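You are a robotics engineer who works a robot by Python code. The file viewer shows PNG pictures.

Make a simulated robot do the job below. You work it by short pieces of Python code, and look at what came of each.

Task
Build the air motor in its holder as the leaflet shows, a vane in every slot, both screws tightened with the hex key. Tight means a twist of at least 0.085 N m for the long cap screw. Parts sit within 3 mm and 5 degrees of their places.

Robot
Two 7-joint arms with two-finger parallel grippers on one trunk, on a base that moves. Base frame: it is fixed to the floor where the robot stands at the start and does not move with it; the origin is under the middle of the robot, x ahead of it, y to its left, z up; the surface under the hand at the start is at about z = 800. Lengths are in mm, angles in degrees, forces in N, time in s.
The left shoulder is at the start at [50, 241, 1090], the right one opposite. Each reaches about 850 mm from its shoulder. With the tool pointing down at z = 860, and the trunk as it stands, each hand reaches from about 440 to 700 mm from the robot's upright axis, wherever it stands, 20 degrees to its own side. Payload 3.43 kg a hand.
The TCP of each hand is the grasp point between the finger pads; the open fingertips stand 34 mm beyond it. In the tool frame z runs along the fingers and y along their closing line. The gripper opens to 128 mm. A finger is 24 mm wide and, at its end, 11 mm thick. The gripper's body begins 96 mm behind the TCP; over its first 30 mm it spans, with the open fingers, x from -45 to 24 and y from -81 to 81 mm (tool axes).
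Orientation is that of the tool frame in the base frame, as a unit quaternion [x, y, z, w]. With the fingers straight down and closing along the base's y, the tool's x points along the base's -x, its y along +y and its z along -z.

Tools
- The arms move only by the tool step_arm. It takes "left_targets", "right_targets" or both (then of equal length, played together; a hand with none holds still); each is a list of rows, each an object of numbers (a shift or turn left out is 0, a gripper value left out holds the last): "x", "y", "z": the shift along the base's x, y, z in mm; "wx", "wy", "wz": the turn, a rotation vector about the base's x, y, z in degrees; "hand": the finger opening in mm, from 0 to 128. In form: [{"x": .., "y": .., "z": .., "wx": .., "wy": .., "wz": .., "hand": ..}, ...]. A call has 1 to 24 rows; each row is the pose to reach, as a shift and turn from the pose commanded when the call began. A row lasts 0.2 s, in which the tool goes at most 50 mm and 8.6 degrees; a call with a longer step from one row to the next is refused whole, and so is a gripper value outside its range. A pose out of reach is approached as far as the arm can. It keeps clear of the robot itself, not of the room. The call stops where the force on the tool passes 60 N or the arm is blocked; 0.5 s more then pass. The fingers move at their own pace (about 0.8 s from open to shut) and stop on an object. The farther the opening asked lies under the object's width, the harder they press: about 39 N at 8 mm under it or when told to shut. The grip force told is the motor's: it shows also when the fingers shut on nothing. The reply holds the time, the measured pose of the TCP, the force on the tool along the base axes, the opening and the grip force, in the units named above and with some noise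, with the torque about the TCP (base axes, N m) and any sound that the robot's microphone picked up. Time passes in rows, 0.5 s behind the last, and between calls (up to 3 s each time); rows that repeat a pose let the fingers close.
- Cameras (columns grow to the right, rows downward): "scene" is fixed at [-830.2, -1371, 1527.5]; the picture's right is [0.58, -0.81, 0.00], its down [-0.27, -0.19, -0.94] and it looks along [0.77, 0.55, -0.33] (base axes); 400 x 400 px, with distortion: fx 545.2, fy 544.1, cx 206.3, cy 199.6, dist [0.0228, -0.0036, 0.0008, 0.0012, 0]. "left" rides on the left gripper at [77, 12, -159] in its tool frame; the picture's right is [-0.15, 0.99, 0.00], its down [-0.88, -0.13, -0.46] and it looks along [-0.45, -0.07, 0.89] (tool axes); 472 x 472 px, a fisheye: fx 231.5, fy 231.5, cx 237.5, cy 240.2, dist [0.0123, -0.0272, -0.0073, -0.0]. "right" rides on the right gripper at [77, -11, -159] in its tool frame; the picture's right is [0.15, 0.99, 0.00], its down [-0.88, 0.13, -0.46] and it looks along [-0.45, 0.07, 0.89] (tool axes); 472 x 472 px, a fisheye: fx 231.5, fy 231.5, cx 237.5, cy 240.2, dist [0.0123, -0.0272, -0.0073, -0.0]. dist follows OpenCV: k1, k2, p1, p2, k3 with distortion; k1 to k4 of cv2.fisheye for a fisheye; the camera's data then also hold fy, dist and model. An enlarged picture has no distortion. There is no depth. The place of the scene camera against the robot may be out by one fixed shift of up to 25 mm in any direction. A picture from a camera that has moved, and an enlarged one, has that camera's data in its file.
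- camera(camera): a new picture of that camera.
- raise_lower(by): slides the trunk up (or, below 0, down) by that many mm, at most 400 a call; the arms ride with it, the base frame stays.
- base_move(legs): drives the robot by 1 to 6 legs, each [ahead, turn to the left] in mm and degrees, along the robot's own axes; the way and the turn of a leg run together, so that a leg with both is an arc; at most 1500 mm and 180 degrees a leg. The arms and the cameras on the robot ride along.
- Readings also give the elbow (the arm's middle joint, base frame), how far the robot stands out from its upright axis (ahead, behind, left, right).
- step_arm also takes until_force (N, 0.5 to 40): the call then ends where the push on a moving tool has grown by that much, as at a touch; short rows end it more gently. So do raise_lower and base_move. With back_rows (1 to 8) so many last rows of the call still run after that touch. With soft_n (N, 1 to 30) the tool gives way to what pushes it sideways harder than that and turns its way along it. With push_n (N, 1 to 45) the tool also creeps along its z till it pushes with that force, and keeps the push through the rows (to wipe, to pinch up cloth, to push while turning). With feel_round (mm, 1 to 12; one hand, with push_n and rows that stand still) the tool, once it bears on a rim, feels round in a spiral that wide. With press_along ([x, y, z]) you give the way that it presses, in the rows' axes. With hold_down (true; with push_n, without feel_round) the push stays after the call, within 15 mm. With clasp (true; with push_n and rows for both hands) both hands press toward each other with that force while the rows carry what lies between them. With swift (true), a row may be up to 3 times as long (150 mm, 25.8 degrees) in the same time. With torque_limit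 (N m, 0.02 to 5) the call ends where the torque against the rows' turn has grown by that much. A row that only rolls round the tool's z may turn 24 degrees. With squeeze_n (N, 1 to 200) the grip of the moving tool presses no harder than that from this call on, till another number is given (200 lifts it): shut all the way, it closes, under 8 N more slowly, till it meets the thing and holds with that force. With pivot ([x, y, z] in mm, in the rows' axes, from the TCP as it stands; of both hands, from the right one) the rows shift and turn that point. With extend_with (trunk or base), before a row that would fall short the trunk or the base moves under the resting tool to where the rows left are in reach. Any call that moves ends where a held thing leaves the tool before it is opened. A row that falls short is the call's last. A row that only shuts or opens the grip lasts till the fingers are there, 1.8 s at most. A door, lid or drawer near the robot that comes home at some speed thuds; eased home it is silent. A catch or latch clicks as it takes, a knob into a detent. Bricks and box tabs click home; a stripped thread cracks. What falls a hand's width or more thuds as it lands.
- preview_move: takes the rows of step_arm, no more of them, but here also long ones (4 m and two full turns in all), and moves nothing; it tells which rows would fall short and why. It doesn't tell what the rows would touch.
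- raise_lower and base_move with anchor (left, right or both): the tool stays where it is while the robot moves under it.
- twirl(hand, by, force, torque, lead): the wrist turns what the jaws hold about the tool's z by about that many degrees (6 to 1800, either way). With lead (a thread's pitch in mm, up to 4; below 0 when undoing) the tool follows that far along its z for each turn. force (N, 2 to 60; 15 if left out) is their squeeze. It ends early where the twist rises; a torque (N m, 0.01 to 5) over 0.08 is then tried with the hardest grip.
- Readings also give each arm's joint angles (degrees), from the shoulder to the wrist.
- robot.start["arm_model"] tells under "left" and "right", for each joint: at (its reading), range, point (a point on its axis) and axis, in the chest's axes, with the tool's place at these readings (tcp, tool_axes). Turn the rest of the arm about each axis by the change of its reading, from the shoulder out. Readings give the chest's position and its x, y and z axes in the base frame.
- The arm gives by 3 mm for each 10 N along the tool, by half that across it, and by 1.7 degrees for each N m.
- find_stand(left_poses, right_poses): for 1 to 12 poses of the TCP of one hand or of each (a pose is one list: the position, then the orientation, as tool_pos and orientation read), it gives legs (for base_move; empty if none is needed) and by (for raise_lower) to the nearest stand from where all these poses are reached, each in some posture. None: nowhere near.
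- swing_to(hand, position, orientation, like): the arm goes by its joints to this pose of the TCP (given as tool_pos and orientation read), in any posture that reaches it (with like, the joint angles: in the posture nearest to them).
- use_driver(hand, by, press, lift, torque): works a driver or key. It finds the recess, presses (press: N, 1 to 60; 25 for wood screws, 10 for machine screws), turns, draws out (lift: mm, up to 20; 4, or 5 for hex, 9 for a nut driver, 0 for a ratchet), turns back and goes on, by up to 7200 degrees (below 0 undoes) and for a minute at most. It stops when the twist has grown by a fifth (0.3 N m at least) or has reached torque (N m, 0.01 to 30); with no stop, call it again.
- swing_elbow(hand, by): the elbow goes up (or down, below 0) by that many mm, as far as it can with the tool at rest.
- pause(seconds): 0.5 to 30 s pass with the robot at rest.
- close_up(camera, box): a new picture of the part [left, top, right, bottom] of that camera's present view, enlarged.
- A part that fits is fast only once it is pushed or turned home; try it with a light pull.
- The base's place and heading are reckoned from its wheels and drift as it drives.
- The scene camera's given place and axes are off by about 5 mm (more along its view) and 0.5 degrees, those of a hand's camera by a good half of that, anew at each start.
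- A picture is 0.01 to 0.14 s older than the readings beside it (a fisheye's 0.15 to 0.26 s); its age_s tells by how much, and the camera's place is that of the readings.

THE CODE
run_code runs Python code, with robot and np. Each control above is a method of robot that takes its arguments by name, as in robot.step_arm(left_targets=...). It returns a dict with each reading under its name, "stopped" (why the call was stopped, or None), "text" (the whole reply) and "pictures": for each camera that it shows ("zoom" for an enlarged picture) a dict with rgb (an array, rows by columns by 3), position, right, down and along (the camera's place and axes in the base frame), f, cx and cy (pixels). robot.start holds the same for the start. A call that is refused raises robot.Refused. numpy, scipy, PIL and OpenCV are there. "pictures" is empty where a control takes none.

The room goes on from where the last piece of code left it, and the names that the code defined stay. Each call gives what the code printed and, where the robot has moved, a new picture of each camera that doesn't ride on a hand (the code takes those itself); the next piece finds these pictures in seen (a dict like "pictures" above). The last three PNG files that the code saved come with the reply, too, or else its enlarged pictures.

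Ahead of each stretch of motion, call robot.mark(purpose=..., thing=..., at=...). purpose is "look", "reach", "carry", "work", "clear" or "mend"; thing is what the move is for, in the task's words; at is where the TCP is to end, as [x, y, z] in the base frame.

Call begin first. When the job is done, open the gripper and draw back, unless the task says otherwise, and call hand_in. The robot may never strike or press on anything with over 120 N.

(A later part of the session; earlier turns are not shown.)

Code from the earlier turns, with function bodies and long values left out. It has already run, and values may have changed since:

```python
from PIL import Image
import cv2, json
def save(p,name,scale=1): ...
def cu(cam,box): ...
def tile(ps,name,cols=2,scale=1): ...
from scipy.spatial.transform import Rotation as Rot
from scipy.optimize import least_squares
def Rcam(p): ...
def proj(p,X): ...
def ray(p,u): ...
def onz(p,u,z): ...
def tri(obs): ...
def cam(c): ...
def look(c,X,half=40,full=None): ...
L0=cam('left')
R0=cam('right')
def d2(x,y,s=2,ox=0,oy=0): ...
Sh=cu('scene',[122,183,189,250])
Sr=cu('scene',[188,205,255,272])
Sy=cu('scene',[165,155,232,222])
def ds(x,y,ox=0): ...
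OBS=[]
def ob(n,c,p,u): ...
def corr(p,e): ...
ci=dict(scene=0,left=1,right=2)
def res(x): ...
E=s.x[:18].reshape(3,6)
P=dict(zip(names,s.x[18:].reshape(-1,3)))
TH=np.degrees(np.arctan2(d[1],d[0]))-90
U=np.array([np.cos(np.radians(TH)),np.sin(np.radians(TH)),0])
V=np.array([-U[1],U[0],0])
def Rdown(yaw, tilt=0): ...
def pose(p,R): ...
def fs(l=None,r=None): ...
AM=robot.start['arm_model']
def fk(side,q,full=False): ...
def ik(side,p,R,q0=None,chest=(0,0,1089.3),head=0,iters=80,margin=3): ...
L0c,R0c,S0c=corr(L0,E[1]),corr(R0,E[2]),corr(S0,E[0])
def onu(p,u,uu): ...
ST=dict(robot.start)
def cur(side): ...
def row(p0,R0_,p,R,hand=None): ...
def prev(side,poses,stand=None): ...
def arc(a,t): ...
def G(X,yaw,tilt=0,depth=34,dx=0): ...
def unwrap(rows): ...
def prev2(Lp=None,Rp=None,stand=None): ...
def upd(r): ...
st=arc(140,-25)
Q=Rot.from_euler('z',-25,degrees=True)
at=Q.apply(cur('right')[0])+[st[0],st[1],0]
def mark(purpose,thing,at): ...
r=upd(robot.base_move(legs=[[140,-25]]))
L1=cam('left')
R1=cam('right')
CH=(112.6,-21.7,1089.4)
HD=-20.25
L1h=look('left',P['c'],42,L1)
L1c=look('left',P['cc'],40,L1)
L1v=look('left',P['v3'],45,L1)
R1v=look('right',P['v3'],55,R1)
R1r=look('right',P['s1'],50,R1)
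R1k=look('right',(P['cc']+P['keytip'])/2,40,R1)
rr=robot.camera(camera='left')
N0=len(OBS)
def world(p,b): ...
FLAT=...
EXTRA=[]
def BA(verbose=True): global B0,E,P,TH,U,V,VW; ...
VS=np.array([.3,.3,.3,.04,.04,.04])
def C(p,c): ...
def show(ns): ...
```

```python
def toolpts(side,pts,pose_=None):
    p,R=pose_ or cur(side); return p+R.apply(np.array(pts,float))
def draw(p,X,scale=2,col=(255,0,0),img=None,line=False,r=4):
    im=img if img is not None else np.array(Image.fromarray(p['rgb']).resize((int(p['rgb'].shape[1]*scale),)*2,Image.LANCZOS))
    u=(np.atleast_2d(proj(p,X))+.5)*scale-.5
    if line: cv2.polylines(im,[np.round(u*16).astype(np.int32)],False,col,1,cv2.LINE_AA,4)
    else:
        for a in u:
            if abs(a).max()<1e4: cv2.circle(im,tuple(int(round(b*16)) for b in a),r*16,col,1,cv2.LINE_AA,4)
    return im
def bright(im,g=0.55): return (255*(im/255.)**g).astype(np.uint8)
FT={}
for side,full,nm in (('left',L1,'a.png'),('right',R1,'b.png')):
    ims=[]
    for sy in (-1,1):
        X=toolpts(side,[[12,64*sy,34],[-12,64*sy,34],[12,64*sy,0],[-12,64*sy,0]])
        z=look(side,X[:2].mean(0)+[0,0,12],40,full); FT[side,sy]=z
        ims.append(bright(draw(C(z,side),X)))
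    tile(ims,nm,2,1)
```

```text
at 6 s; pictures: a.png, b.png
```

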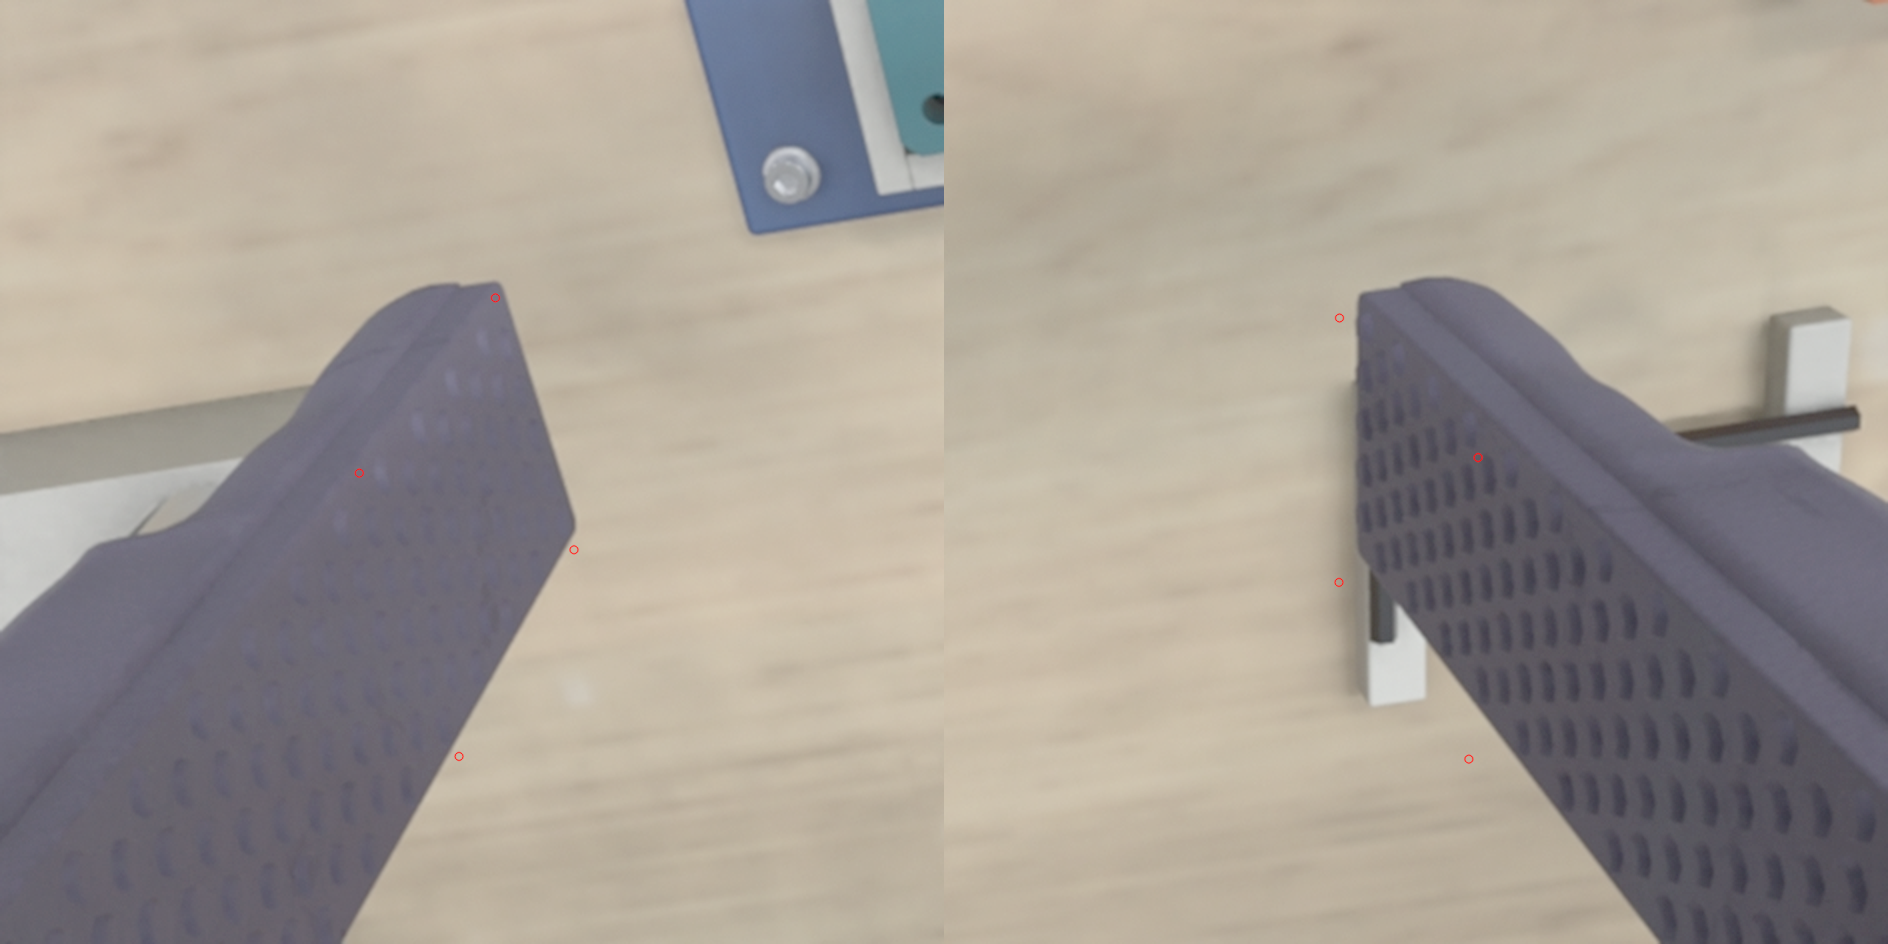

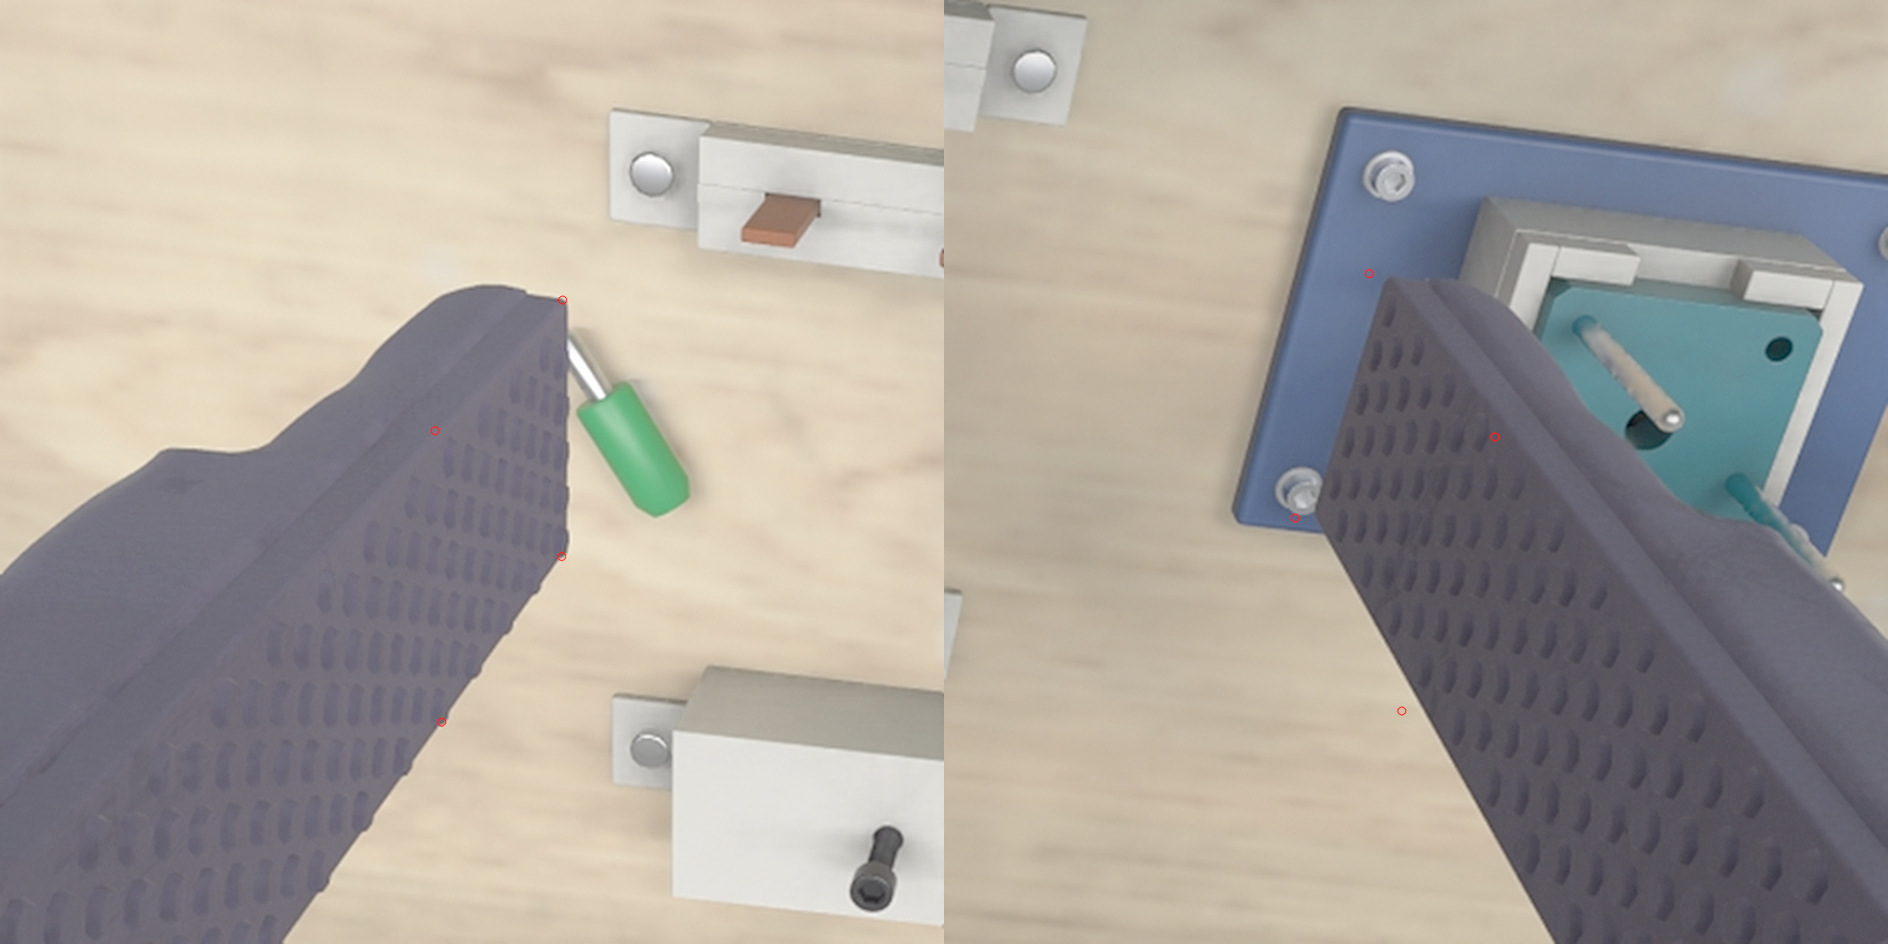

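```python
MNT={}
for side,pic,y in (('left',L0,11.5),('right',R0,-11.5)):
    Rt=Rot.from_matrix(np.array(AM[side]['tool_axes']).T)
    MNT[side]=(np.array([77,y,-159.]),Rt.inv().apply(Rcam(pic))); print(MNT[side][1].round(4).tolist())
a=(abs(MNT['left'][1][2])+abs(MNT['right'][1][2]))/2
for side,sg in (('left',-1),('right',1)):
    al=np.array([-a[0],sg*a[1],a[2]]); al/=np.linalg.norm(al); rt_=np.cross(al,[0,0,1]); rt_/=np.linalg.norm(rt_); dn=np.cross(al,rt_)
    MNT[side]=(MNT[side][0],np.array([rt_,dn,al])); print(MNT[side][1].round(4).tolist())
def intool(p,side,e=None):
    q=dict(p); q['position']=MNT[side][0]; q['right'],q['down'],q['along']=MNT[side][1]
    return corr(q,E[ci[side]] if e is None else e)
def toolpose(p,side):
    R=Rot.from_matrix(Rcam(p).T@MNT[side][1]); return p['position']-R.apply(MNT[side][0]),R
FC={('left',-1):[(500,282),(577,526)],('left',1):[(416,295),(414,552)],('right',-1):[(566,300),(567,551)],('right',1):[(442,279),(372,516)]}
def fingers(E_,P_):
    r=[]
    for side in ('left','right'):
        X=np.array([onz(intool(FT[side,sy],side,E_[ci[side]]),d2(*u),34) for sy in (-1,1) for u in FC[side,sy]])
        r+=[X[:,0].mean()/.4,X[:,1].mean()/.25,(abs(X[:,1]).mean()-64.3)/.6,(X[:2,0].mean()-X[2:,0].mean())/.25]
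    return r
EXTRA[:]=[fingers]; BA()
for side in ('left','right'): print(np.array([onz(intool(FT[side,sy],side),d2(*u),34) for sy in (-1,1) for u in FC[side,sy]]))
show(['c','pinA','pinB','rt','rc1','s1','v1','cc'])
print(toolpose(L1,'left')[0],toolpose(R1,'right')[0])
Sr_=C(Sr,'scene'); Sh_=C(Sh,'scene')
def height(p,u,X):
    d=ray(p,u); o=p['position']; t=((np.array(X)-o)[:2]@d[:2])/(d[:2]@d[:2]); return o[2]+t*d[2]
print('table',height(Sr_,ds(1615,812,944),P['rc3']),'rotor top face',height(Sr_,ds(1230,203,944),P['rt']),'bottom',height(Sr_,ds(1229,363,944),P['rt']))
for yaw in (-35,-45):
  q,e=ik('right',*G(P['rt']+[0,0,25],yaw),q0=[80,50,-80,100,-80,90,-100],chest=CH,head=HD); print(q,e)
```

```text
[[-0.1445, 0.9896, -0.0004], [-0.8805, -0.1288, -0.4563], [-0.4515, -0.0656, 0.8899]]
[[0.1464, 0.9892, 0.0024], [-0.8802, 0.1315, -0.4561], [-0.4515, 0.0646, 0.8899]]
[[-0.1427, 0.9898, 0.0], [-0.8808, -0.127, -0.4562], [-0.4515, -0.0651, 0.8899]]
[[0.1427, 0.9898, -0.0], [-0.8808, 0.127, -0.4562], [-0.4515, 0.0651, 0.8899]]
[[-3.04 15.54 14.86 -0.34  0.17 -0.21]
 [-1.82  0.75  3.56 -0.1  -0.    0.12]
 [-0.14  1.26 -1.7  -0.27 -0.03  0.16]] 
sd [0.42 0.56 1.23 0.11 0.09 0.08 0.42 0.65 1.2  0.13 0.08 0.09] 
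B0 [ 0.37 -0.57  0.36] rms 0.5578803161965631 TH -19.18876002269259
[[ 11.92 -64.9   34.  ]
 [-11.33 -64.8   34.  ]
 [ 12.18  65.02  34.  ]
 [-11.08  64.95  34.  ]]
[[ 11.67 -64.21  34.  ]
 [-11.61 -64.13  34.  ]
 [ 10.91  63.99  34.  ]
 [-12.2   64.2   34.  ]]
c [ 443.37 -251.54  840.59] rel [0. 0.]
pinA [ 416.44 -264.38  888.24] rel [-21.21 -20.98]
pinB [ 459.87 -233.78  888.28] rel [ 9.74 22.19]
rt [ 468.5 -451.2  893.7] rel [  89.36 -180.31]
rc1 [ 458.27 -415.75  833.97] rel [  68.05 -150.2 ]
s1 [ 445.64 -516.55  859.09] rel [  89.25 -249.54]
v1 [ 340.26 -395.22  841.1 ] rel [ -50.15 -169.59]
cc [525.59  33.68 820.8 ] rel [-16.09 296.39]
[ 440.65 -202.44 1094.9 ] [ 265.72 -434.4  1145.53]
table 798.9147050516923 rotor top face 873.4939626520492 bottom 835.021351050404
[  94.15   50.42  -77.78   93.97  -86.19  105.17 -120.92] 0.027547427798600685
[  94.42   50.46  -78.17   93.97  -86.02  104.98 -110.93] 0.013178336783504854
at 6 s; pictures: none, as the robot has not moved
```

```python
from scipy.spatial.transform import Slerp
from scipy.ndimage import gaussian_filter1d
def where(side):
    p,R=toolpose(cam(side),side); p2,R2=cur(side)
    return 0.7*p+0.3*p2, Slerp([0,1],Rot.concatenate([R,R2]))(0.4)
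HAND=dict(left=128,right=128)
def mkpath(side,wps,start=None,vmax=42,wmax=8.0,n=None,blend=0.35,ease=0.22):
    p0,Ra=start or where(side)
    ps=[p0]+[np.array(w[0],float) for w in wps]; Rs=[Ra]+[w[1] for w in wps]; hs=[HAND[side]]
    for w in wps: hs.append(w[2] if len(w)>2 and w[2] is not None else hs[-1])
    seg=[max(np.linalg.norm(ps[i+1]-ps[i])/vmax,np.degrees((Rs[i+1]*Rs[i].inv()).magnitude())/wmax,1e-3) for i in range(len(wps))]
    s=np.r_[0,np.cumsum(seg)]; T=s[-1]
    if n is None: n=int(np.ceil(T+min(3,max(1.2,T*ease))))
    ta=min(n/2,max(n-T,1e-3)) if n-T<3 else min(n/2,3); v=T/(n-ta)
    def f(t): return v*t*t/(2*ta) if t<ta else (T-v*(n-t)**2/(2*ta) if t>n-ta else v*(t-ta/2))
    sl=Slerp(s,Rot.concatenate(Rs)); ps=np.array(ps); rows=[]
    for k in range(1,n+1):
        a=min(f(k),T); b=min(blend,a,T-a); aa=np.linspace(a-b,a+b,9)
        p=np.array([np.interp(aa,s,ps[:,j]).mean() for j in range(3)])
        rows.append(row(p0,Ra,p,sl(a)))
        i=min(np.searchsorted(s,a-1e-9),len(wps))
        if hs[i]!=hs[0] or any(h!=hs[0] for h in hs[:i]): rows[-1]['hand']=float(hs[i])
    return unwrap(rows)
def brief(r,sides=('left','right')):
    keep=[l for l in r['text'].split('\n') if not any(l.startswith(k) for k in ('chest','stands','trunk travel','robot x')) and not any(l.startswith(s) for s in ('left_','right_') if s[:-1] not in sides) and 'elbow' not in l[:12]]
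    print(' | '.join(keep).replace('right_','R.').replace('left_','L.'),'| chest',r.get('chest position'))
def step(side,rows,quiet=False,**kw):
    for i in range(0,len(rows),24):
        part=rows[i:i+24]
        if i:
            b=rows[i-1]; pb=np.array([b['x'],b['y'],b['z']]); Rb=Rot.from_rotvec(np.radians([b['wx'],b['wy'],b['wz']]))
            part=unwrap([row(pb,Rb,[q['x'],q['y'],q['z']],Rot.from_rotvec(np.radians([q['wx'],q['wy'],q['wz']])),q.get('hand')) for q in part])
        r=upd(robot.step_arm(**{side+'_targets':part},**kw))
        for q in part:
            if 'hand' in q: HAND[side]=q['hand']
        if r['stopped']: break
    if not quiet or r['stopped']: brief(r,(side,))
    return r
def go(side,wps,vmax=42,wmax=8.0,check=True,n=None,start=None,**kw):
    rows=mkpath(side,wps,vmax=vmax,wmax=wmax,n=n,start=start)
    if check:
        t=robot.preview_move(**{side+'_targets':rows if len(rows)<=24 else rows[::-2][::-1]})['text']
        if 'every row is in reach' not in t: raise RuntimeError(t)
    return step(side,rows,**kw)
Sy_=C(Sy,'scene'); cy=np.array([onz(Sy_,ds(*u),839) for u in [(347,440),(536,426),(460,472),(449,404)]]); CY=(cy[2]+cy[3])/2; print(CY)
g=G([CY[0]-25,CY[1]+15,890],85,-28)
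mark('reach','cylinder',g[0])
go('left',[g+(85,)])
g=G(P['rt']+[0,0,55],TH-90)
q,e=ik('right',*g,q0=[80,50,-80,100,-80,90,-60],chest=CH,head=HD); print(q,e)
mark('reach','rotor',g[0])
r=upd(robot.swing_to(hand='right',position=[float(a) for a in g[0]],orientation=[float(a) for a in g[1].as_quat()],like=[float(a) for a in q])); brief(r)
L2=cam('left');R2=cam('right'); tile([L2,R2],'a.png',2,2)
```

```text
[ 795.36 -163.65  839.  ]
time_s: 9.5 | L.tool_pos: [770.5, -132.2, 921.5] | L.orientation: [-0.657, 0.714, -0.161, -0.18] | L.ft_force: [0.9, 0.2, -0.9] | L.ft_torque: [0.01, 0.02, 0.07] | L.grip_width: 85.4 | L.grasp_force: 0.0 | L.joint angles: [93.5, 21.3, -88.9, 45.5, -67.3, 76.5, -52.2] | left joints allow a turn about the tool's z of: [120.0, -230.0] | stops so far: 1 | chest [112.3, -21.9, 1089.3]
[ 98.09  49.33 -77.9   91.88 -83.86 107.99 -46.98] 0.0974671148651506
time_s: 13.5 | L.tool_pos: [770.5, -132.5, 921.2] | L.orientation: [-0.656, 0.715, -0.162, -0.179] | L.ft_force: [-0.9, -0.4, 0.0] | L.ft_torque: [-0.03, -0.02, 0.0] | L.grip_width: 85.4 | L.grasp_force: 0.0 | L.joint angles: [93.5, 21.3, -88.9, 45.6, -67.5, 76.4, -52.2] | R.tool_pos: [469.4, -451.2, 984.2] | R.orientation: [0.815, 0.58, 0.001, 0.0] | R.ft_force: [-0.7, 0.5, -0.7] | R.ft_torque: [0.0, 0.03, 0.0] | R.grip_width: 127.9 | R.grasp_force: 0.1 | R.joint angles: [97.9, 49.5, -77.6, 91.8, -83.9, 108.1, -47.2] | stops so far: 1 | chest [112.4, -22.0, 1089.4]
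at 13 s; pictures: scene, a.png
```

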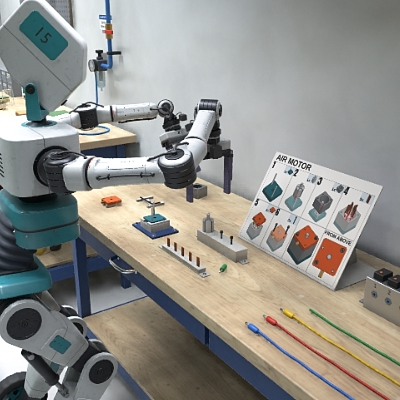

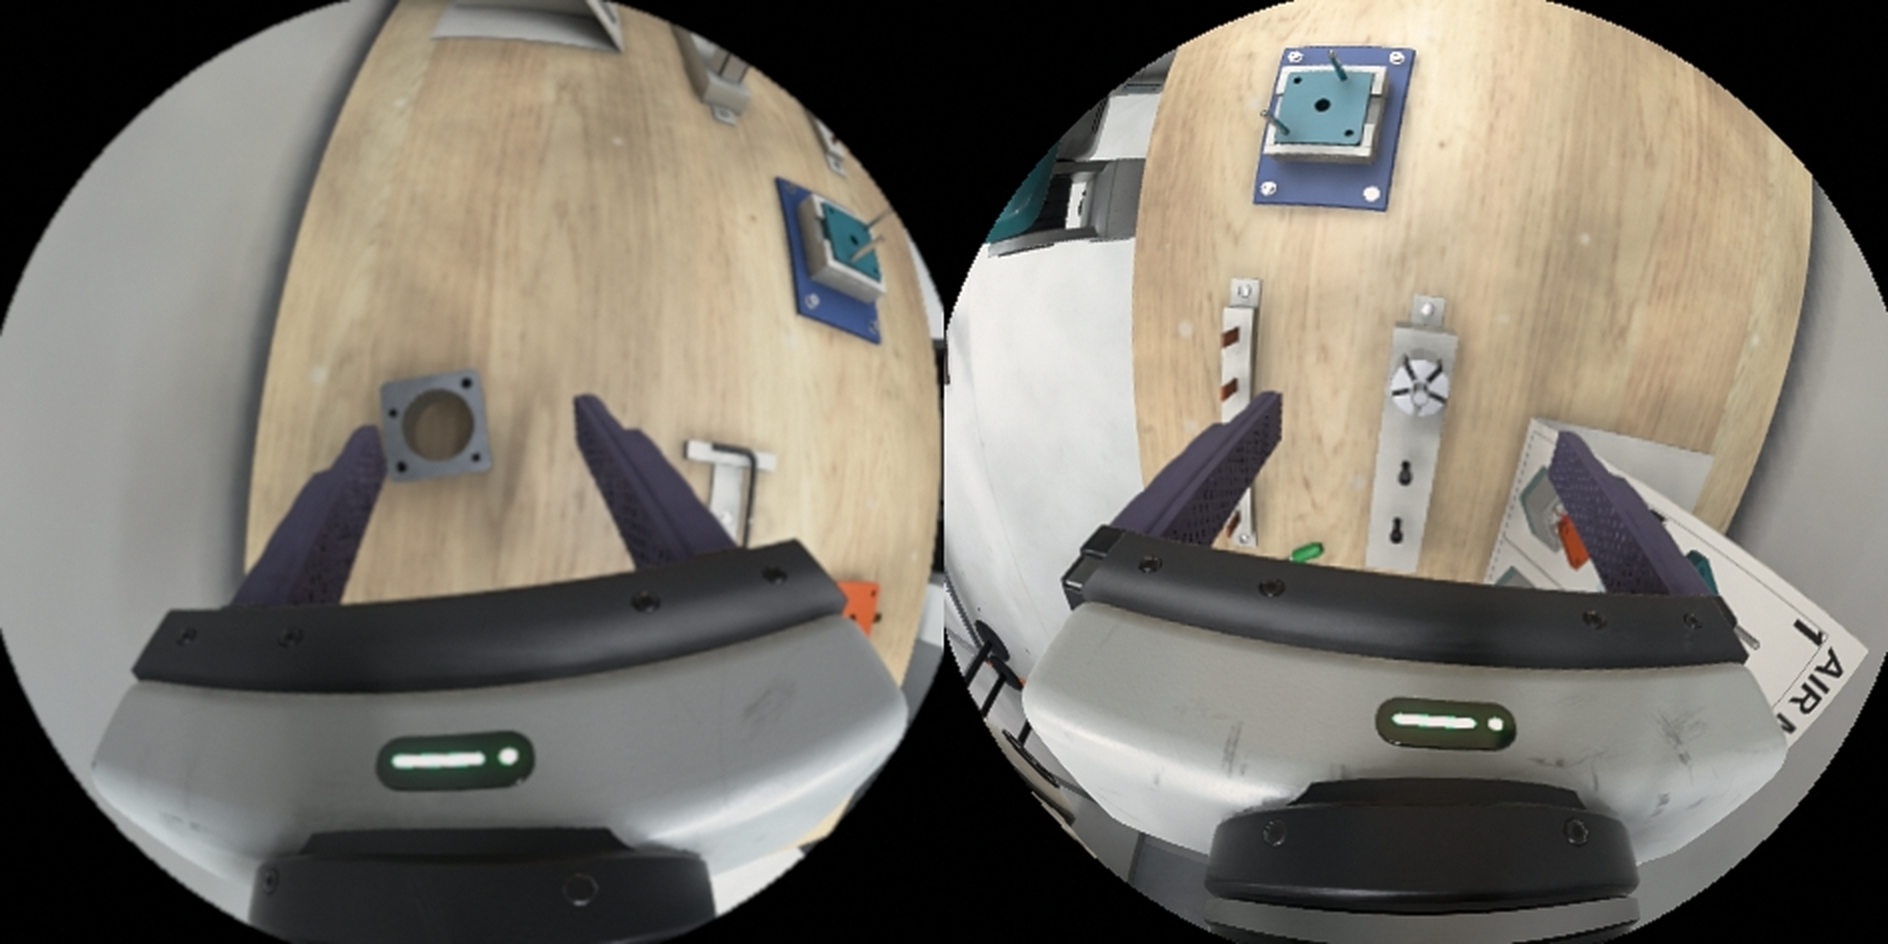

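```python
R2r=look('right',P['rt']-[0,0,30],40,R2); R2h=look('right',P['c'],50,R2)
L2y=look('left',CY,40,L2); L2h=look('left',P['c'],40,L2); L2k=look('left',(P['keytip']+P['keyshort'])/2,40,L2); R2s=look('right',(P['s1']+P['s2'])/2,40,R2)
def ov(p,c,ns,sc=2): return draw(C(p,c),[P[n] for n in ns],sc)
HN=['c','h1','h2','pinA','pinB','b1','b2','b3','b4']
tile([ov(R2r,'right',['rt','rc1','rc2','rr']),ov(R2h,'right',HN)],'a.png')
tile([draw(C(L2y,'left'),cy),ov(L2h,'left',HN)],'b.png')
tile([ov(L2k,'left',['keytip','keyshort']),ov(R2s,'right',['s1','s2','rc3','rc4'])],'c.png')
```

```text
at 13 s; pictures: a.png, b.png, c.png
```

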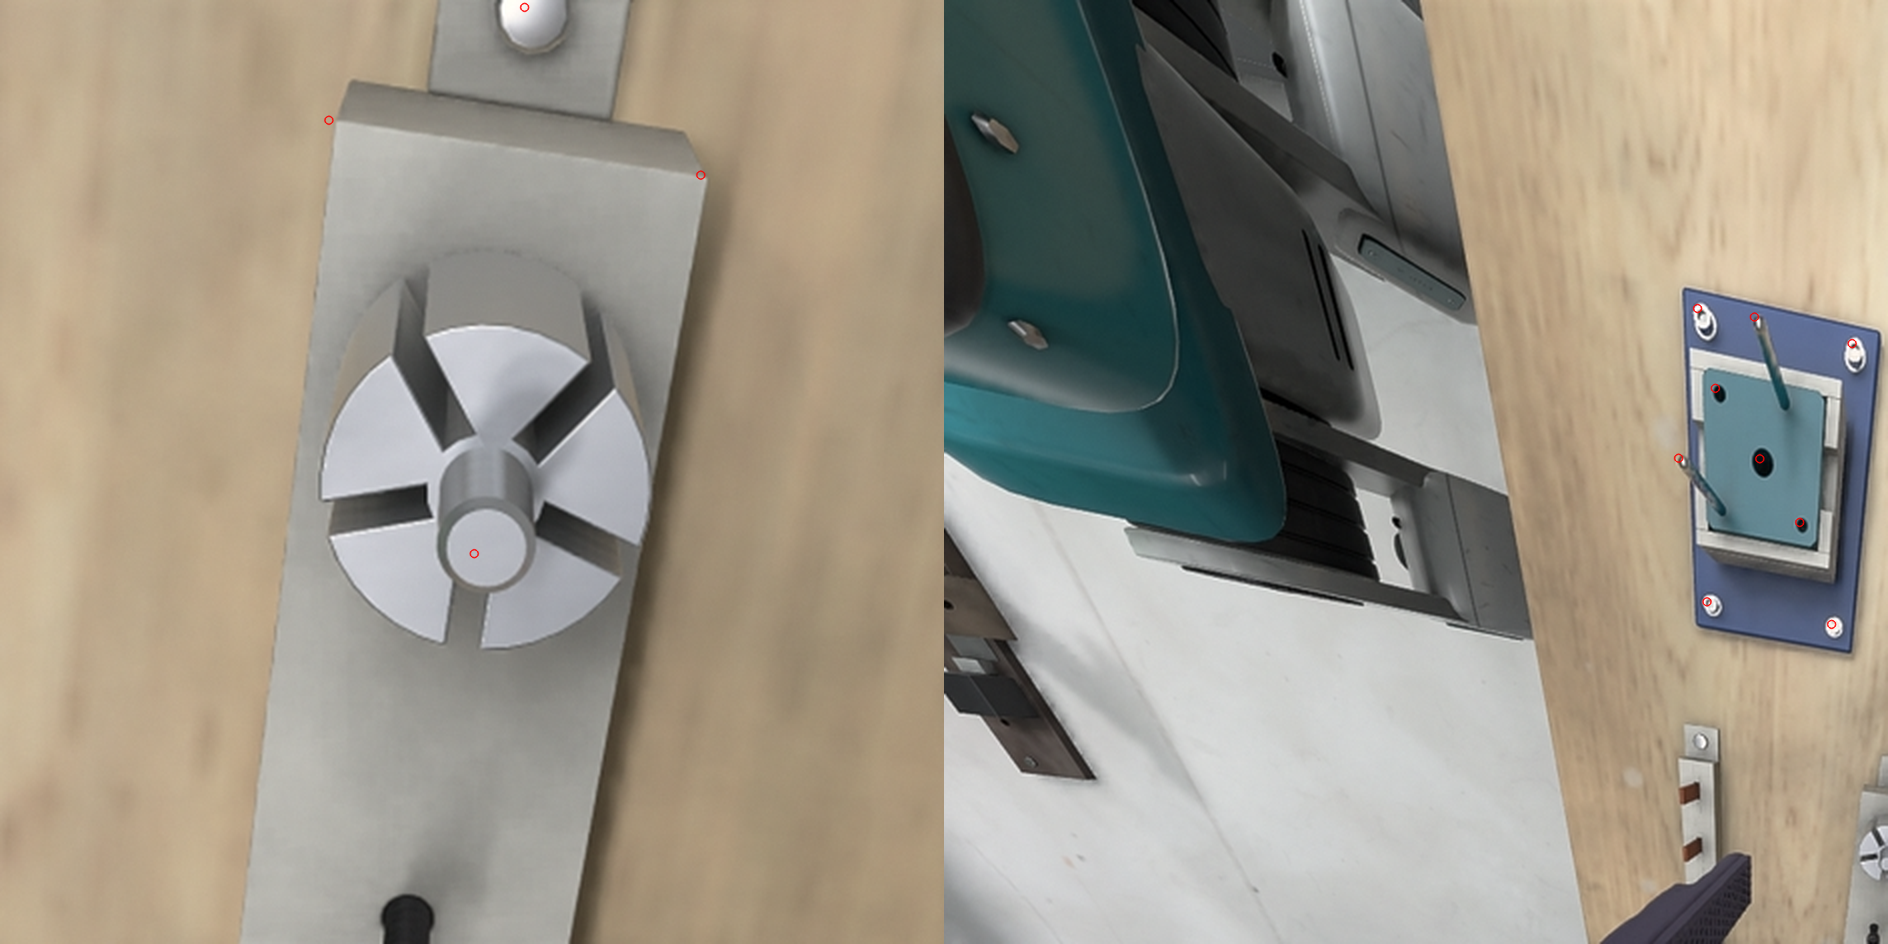

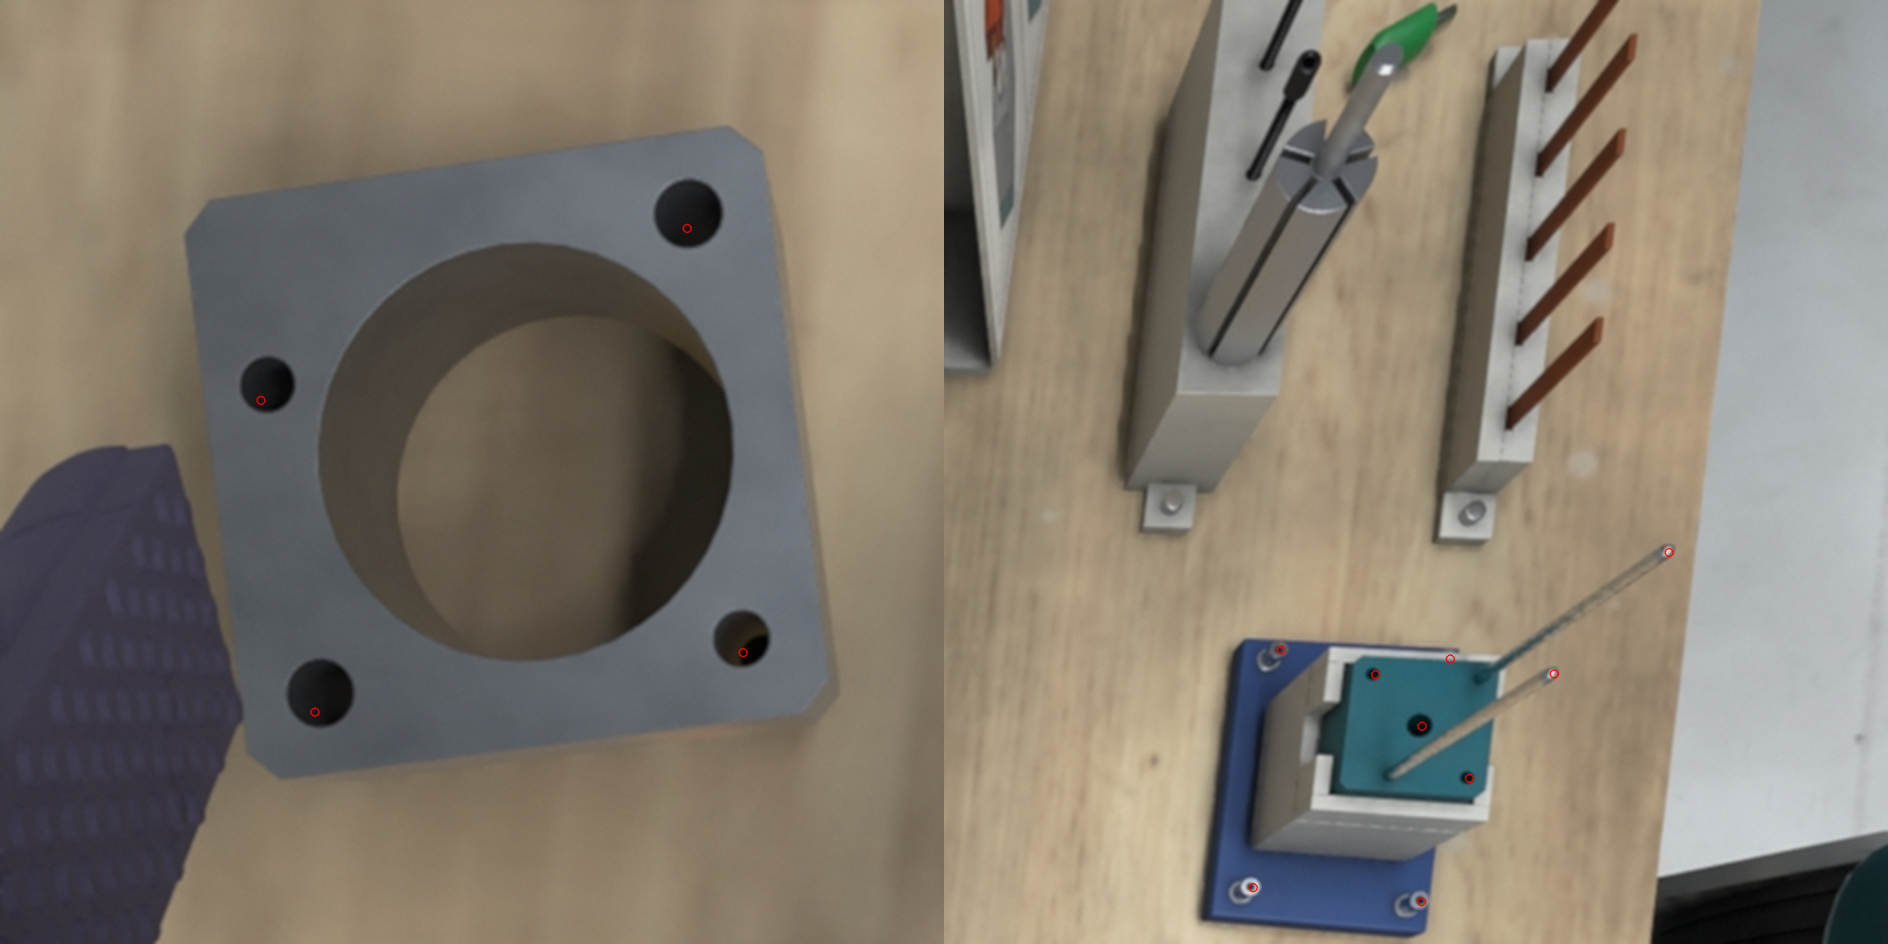

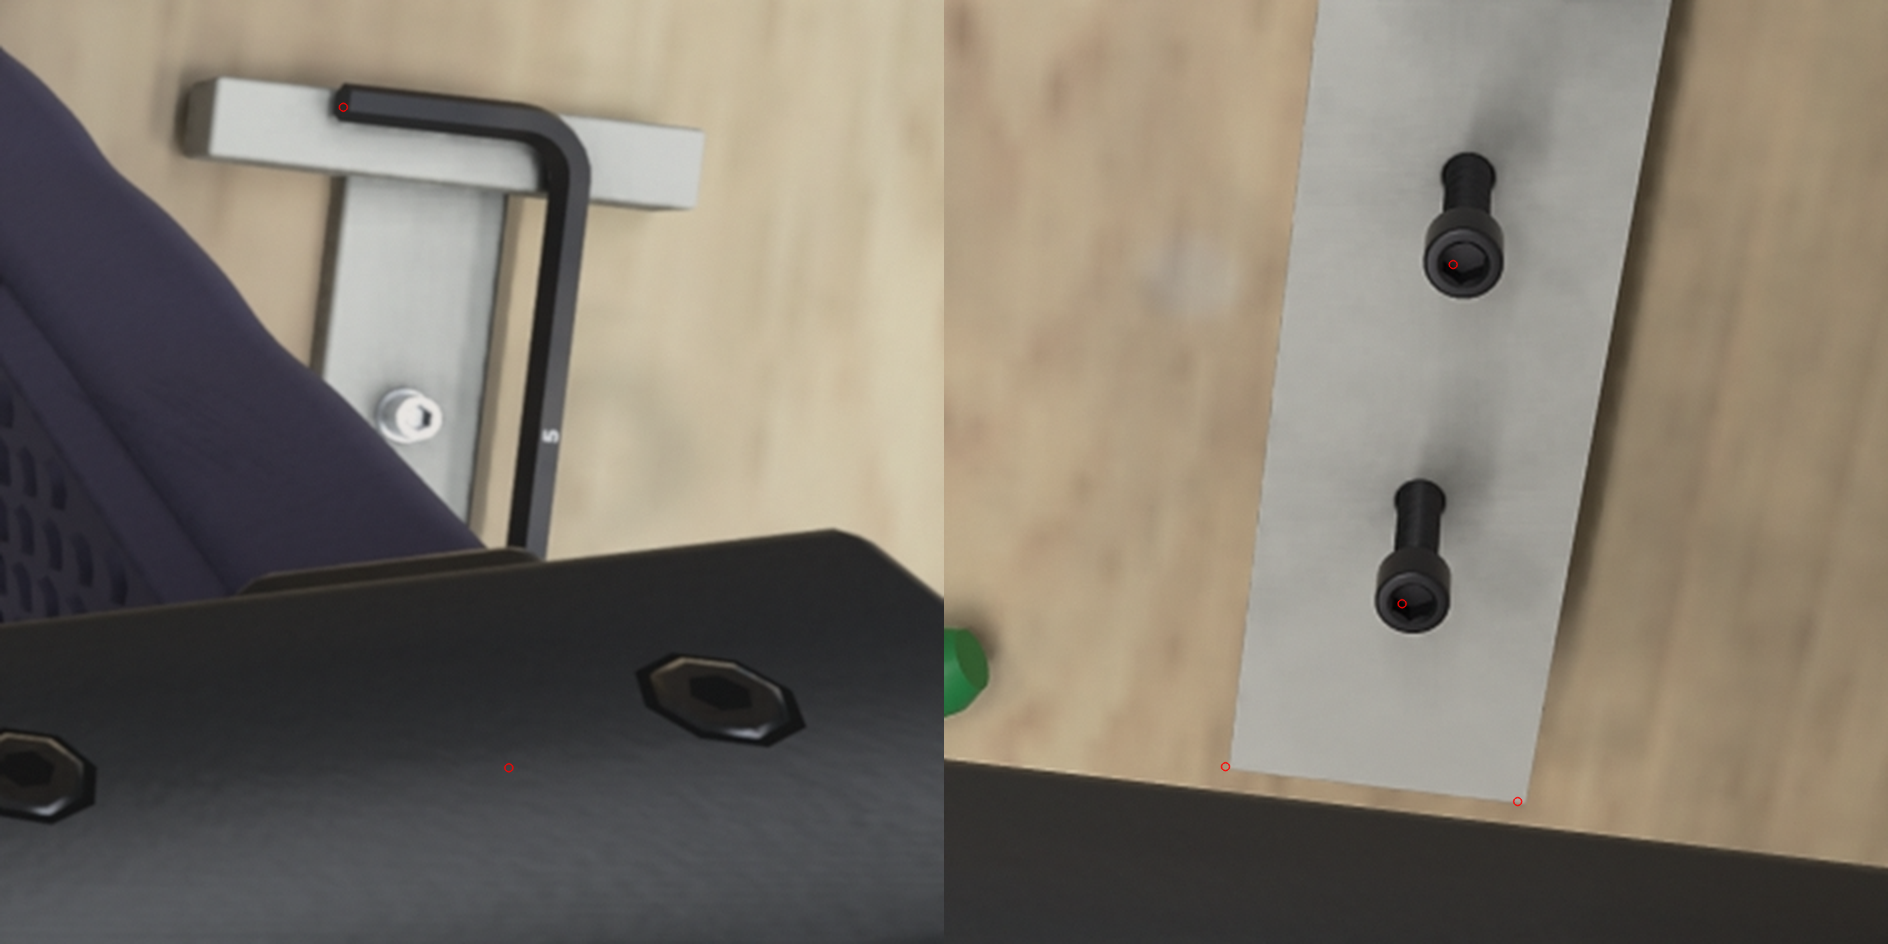

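```python
def obs(c,p,d,ox=0):
    for n,u in d.items(): ob(n,c,p,d2(*u,ox=ox))
obs('right',R2r,dict(rt=(486,548),rc1=(336,121),rc2=(707,176),rr=(533,14)))
obs('right',R2h,dict(c=(1763,463),h1=(1719,393),h2=(1802,525),pinA=(1682,462),pinB=(1758,323),b1=(1710,604),b3=(1834,626)),944)
obs('right',R2s,dict(s1=(1464,263),s2=(1412,602),rc3=(1231,766),rc4=(1526,801)),944)
obs('left',L2h,dict(c=(1420,725),h1=(1468,778),h2=(1374,674),pinA=(1667,552),pinB=(1552,674),rt=(1386,58),rc1=(1277,393),rc2=(1179,392),s1=(1311,60),b4=(1251,887),b2=(1420,901)),944)
obs('left',L2k,dict(keyshort=(343,103)))
obs('left',L2y,dict(yA=(742,638),yB=(267,384),y2=(689,213),y1=(320,693)))
for n,u in zip(['yA','yB','y2','y1'],[(347,440),(536,426),(460,472),(449,404)]): ob(n,'scene',Sy,ds(*u))
FLAT.append(['yA','yB','y2','y1'])
BA(); show(sorted(P)); print(np.array(list(VW.values())))
Sr_=C(Sr,'scene'); Sy_=C(Sy,'scene')
print('table',height(Sr_,ds(1615,812,944),P['rc3']),'rotor top face',height(Sr_,ds(1230,203,944),P['rt']))
X=onz(Sy_,ds(315,440),P['yA'][2]); print('cyl bottom',height(Sy_,ds(317,577),X))
print('rotor face',height(C(R2r,'right'),d2(486,487),P['rt']))
print(where('right')[0], P['rt']+[0,0,89])
```

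```text
[[-1.7  16.62 11.92 -0.36  0.16 -0.21]
 [-1.46  0.75  4.91 -0.07 -0.08  0.11]
 [ 0.07  2.39 -1.61 -0.09 -0.13  0.16]] 
sd [0.32 0.4  0.98 0.06 0.05 0.06 0.34 0.53 0.92 0.06 0.05 0.06] 
B0 [ 0.57 -0.28  0.35] rms 0.5814236227762402 TH -19.205773353246045
b1 [ 388.72 -294.15  810.6 ] rel [-38.11 -57.94]
b2 [ 426.95 -184.48  810.6 ] rel [-38.08  58.2 ]
b3 [ 460.26 -319.31  810.61] rel [ 37.72 -58.17]
b4 [ 498.35 -209.69  810.61] rel [37.64 57.88]
c [ 443.77 -251.97  838.74] rel [0. 0.]
c1 [513.17  60.29 819.06] rel [-37.18 317.71]
c2 [538.91   6.65 819.05] rel [  4.77 275.52]
cA [499.26  20.52 819.05] rel [-37.24 275.58]
cB [542.9   51.48 819.02] rel [ -6.21 319.17]
cc [525.97  33.49 819.05] rel [-16.28 296.61]
h1 [ 430.78 -225.15  838.75] rel [-21.09  21.05]
h2 [ 456.57 -278.62  838.78] rel [ 20.86 -20.96]
keyshort [ 626.35 -118.92  810.5 ] rel [128.65 185.7 ]
keytip [624.91 -20.42 810.5 ] rel [ 94.89 278.25]
pinA [ 416.86 -264.73  886.49] rel [-21.22 -20.9 ]
pinB [ 460.36 -234.08  886.52] rel [ 9.78 22.35]
rc1 [ 458.47 -416.43  832.38] rel [  67.98 -150.47]
rc2 [ 499.66 -430.56  832.48] rel [ 111.53 -150.27]
rc3 [ 392.83 -604.69  832.41] rel [  67.93 -349.85]
rc4 [ 433.83 -619.08  832.44] rel [ 111.38 -349.95]
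rr [ 482.91 -412.18  803.36] rel [  89.67 -138.42]
rt [ 469.2  -451.95  891.7 ] rel [  89.8  -180.48]
s1 [ 446.1  -517.64  857.48] rel [  89.59 -250.12]
s2 [ 429.46 -564.86  857.5 ] rel [  89.42 -300.18]
v1 [ 340.41 -395.87  839.44] rel [ -50.27 -169.89]
v2 [ 327.21 -433.64  839.36] rel [ -50.31 -209.9 ]
v3 [ 313.98 -471.51  839.39] rel [ -50.35 -250.02]
v4 [ 300.77 -509.31  839.45] rel [ -50.39 -290.06]
v5 [ 287.52 -547.15  839.48] rel [ -50.45 -330.15]
y1 [ 817.48 -146.27  837.88] rel [318.15 222.75]
y2 [ 771.98 -184.07  837.86] rel [287.61 172.09]
yA [ 775.8  -142.48  837.85] rel [277.54 212.62]
yB [ 816.18 -177.16  837.87] rel [327.07 193.16]
[[-0.09 -0.34  0.03  0.05 -0.01 -0.01]
 [ 0.23  0.02  0.04 -0.02  0.01 -0.02]
 [-0.04  0.07 -0.04 -0.02  0.    0.01]
 [-0.2   0.05 -0.19  0.   -0.02 -0.01]
 [ 0.02  0.11  0.47 -0.03  0.01  0.03]
 [-0.11  0.2  -0.2   0.   -0.02  0.  ]]
table 797.3195099864947 rotor top face 871.6941880162176
cyl bottom 797.6895794058229
rotor face 868.5425874268639
[ 469.53 -450.75  982.9 ] [ 469.2  -451.95  980.7 ]
at 13 s; pictures: none, as the robot has not moved
```

```python
def grip(side,w,**kw):
    return step(side,[dict(hand=float(w))],**kw)
g=G([P['rt'][0],P['rt'][1],876],TH-90)
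mark('reach','rotor',g[0])
go('right',[g+(30,)],n=5)
print(where('right')[0],g[0])
grip('right',0)
R3=cam('right'); z=look('right',P['rt']-[0,0,30],45,R3); R3r=z
print(where('right')[0])
tile([R3,z],'a.png',2,2)
save(cu('scene',[180,190,247,257]),'b.png',2.36)
```

```text
time_s: 14.8 | R.tool_pos: [467.1, -451.6, 909.5] | R.orientation: [0.817, 0.576, 0.0, 0.001] | R.ft_force: [-1.1, -0.5, 1.5] | R.ft_torque: [-0.01, 0.02, 0.0] | R.grip_width: 29.7 | R.grasp_force: 0.0 | R.joint angles: [93.5, 52.3, -84.5, 96.2, -87.1, 98.0, -46.4] | right joints allow a turn about the tool's z of: [220.0, -120.0] | stops so far: 1 | chest [112.7, -21.0, 1089.5]
[ 466.62 -452.24  909.91] [ 469.2  -451.95  910.  ]
time_s: 15.6 | R.tool_pos: [467.2, -451.6, 909.6] | R.orientation: [0.817, 0.576, 0.0, 0.001] | R.ft_force: [0.1, 0.5, 0.4] | R.mean force: [0.23, -0.24, 0.6] | R.ft_torque: [-0.02, -0.03, 0.02] | R.grip_width: 9.2 | R.grasp_force: 39.3 | R.joint angles: [93.5, 52.3, -84.5, 96.2, -87.0, 98.0, -46.4] | right joints allow a turn about the tool's z of: [220.0, -120.0] | stops so far: 1 | chest [112.8, -21.0, 1089.5]
[ 466.78 -452.17  909.99]
at 16 s; pictures: scene, a.png, b.png
```

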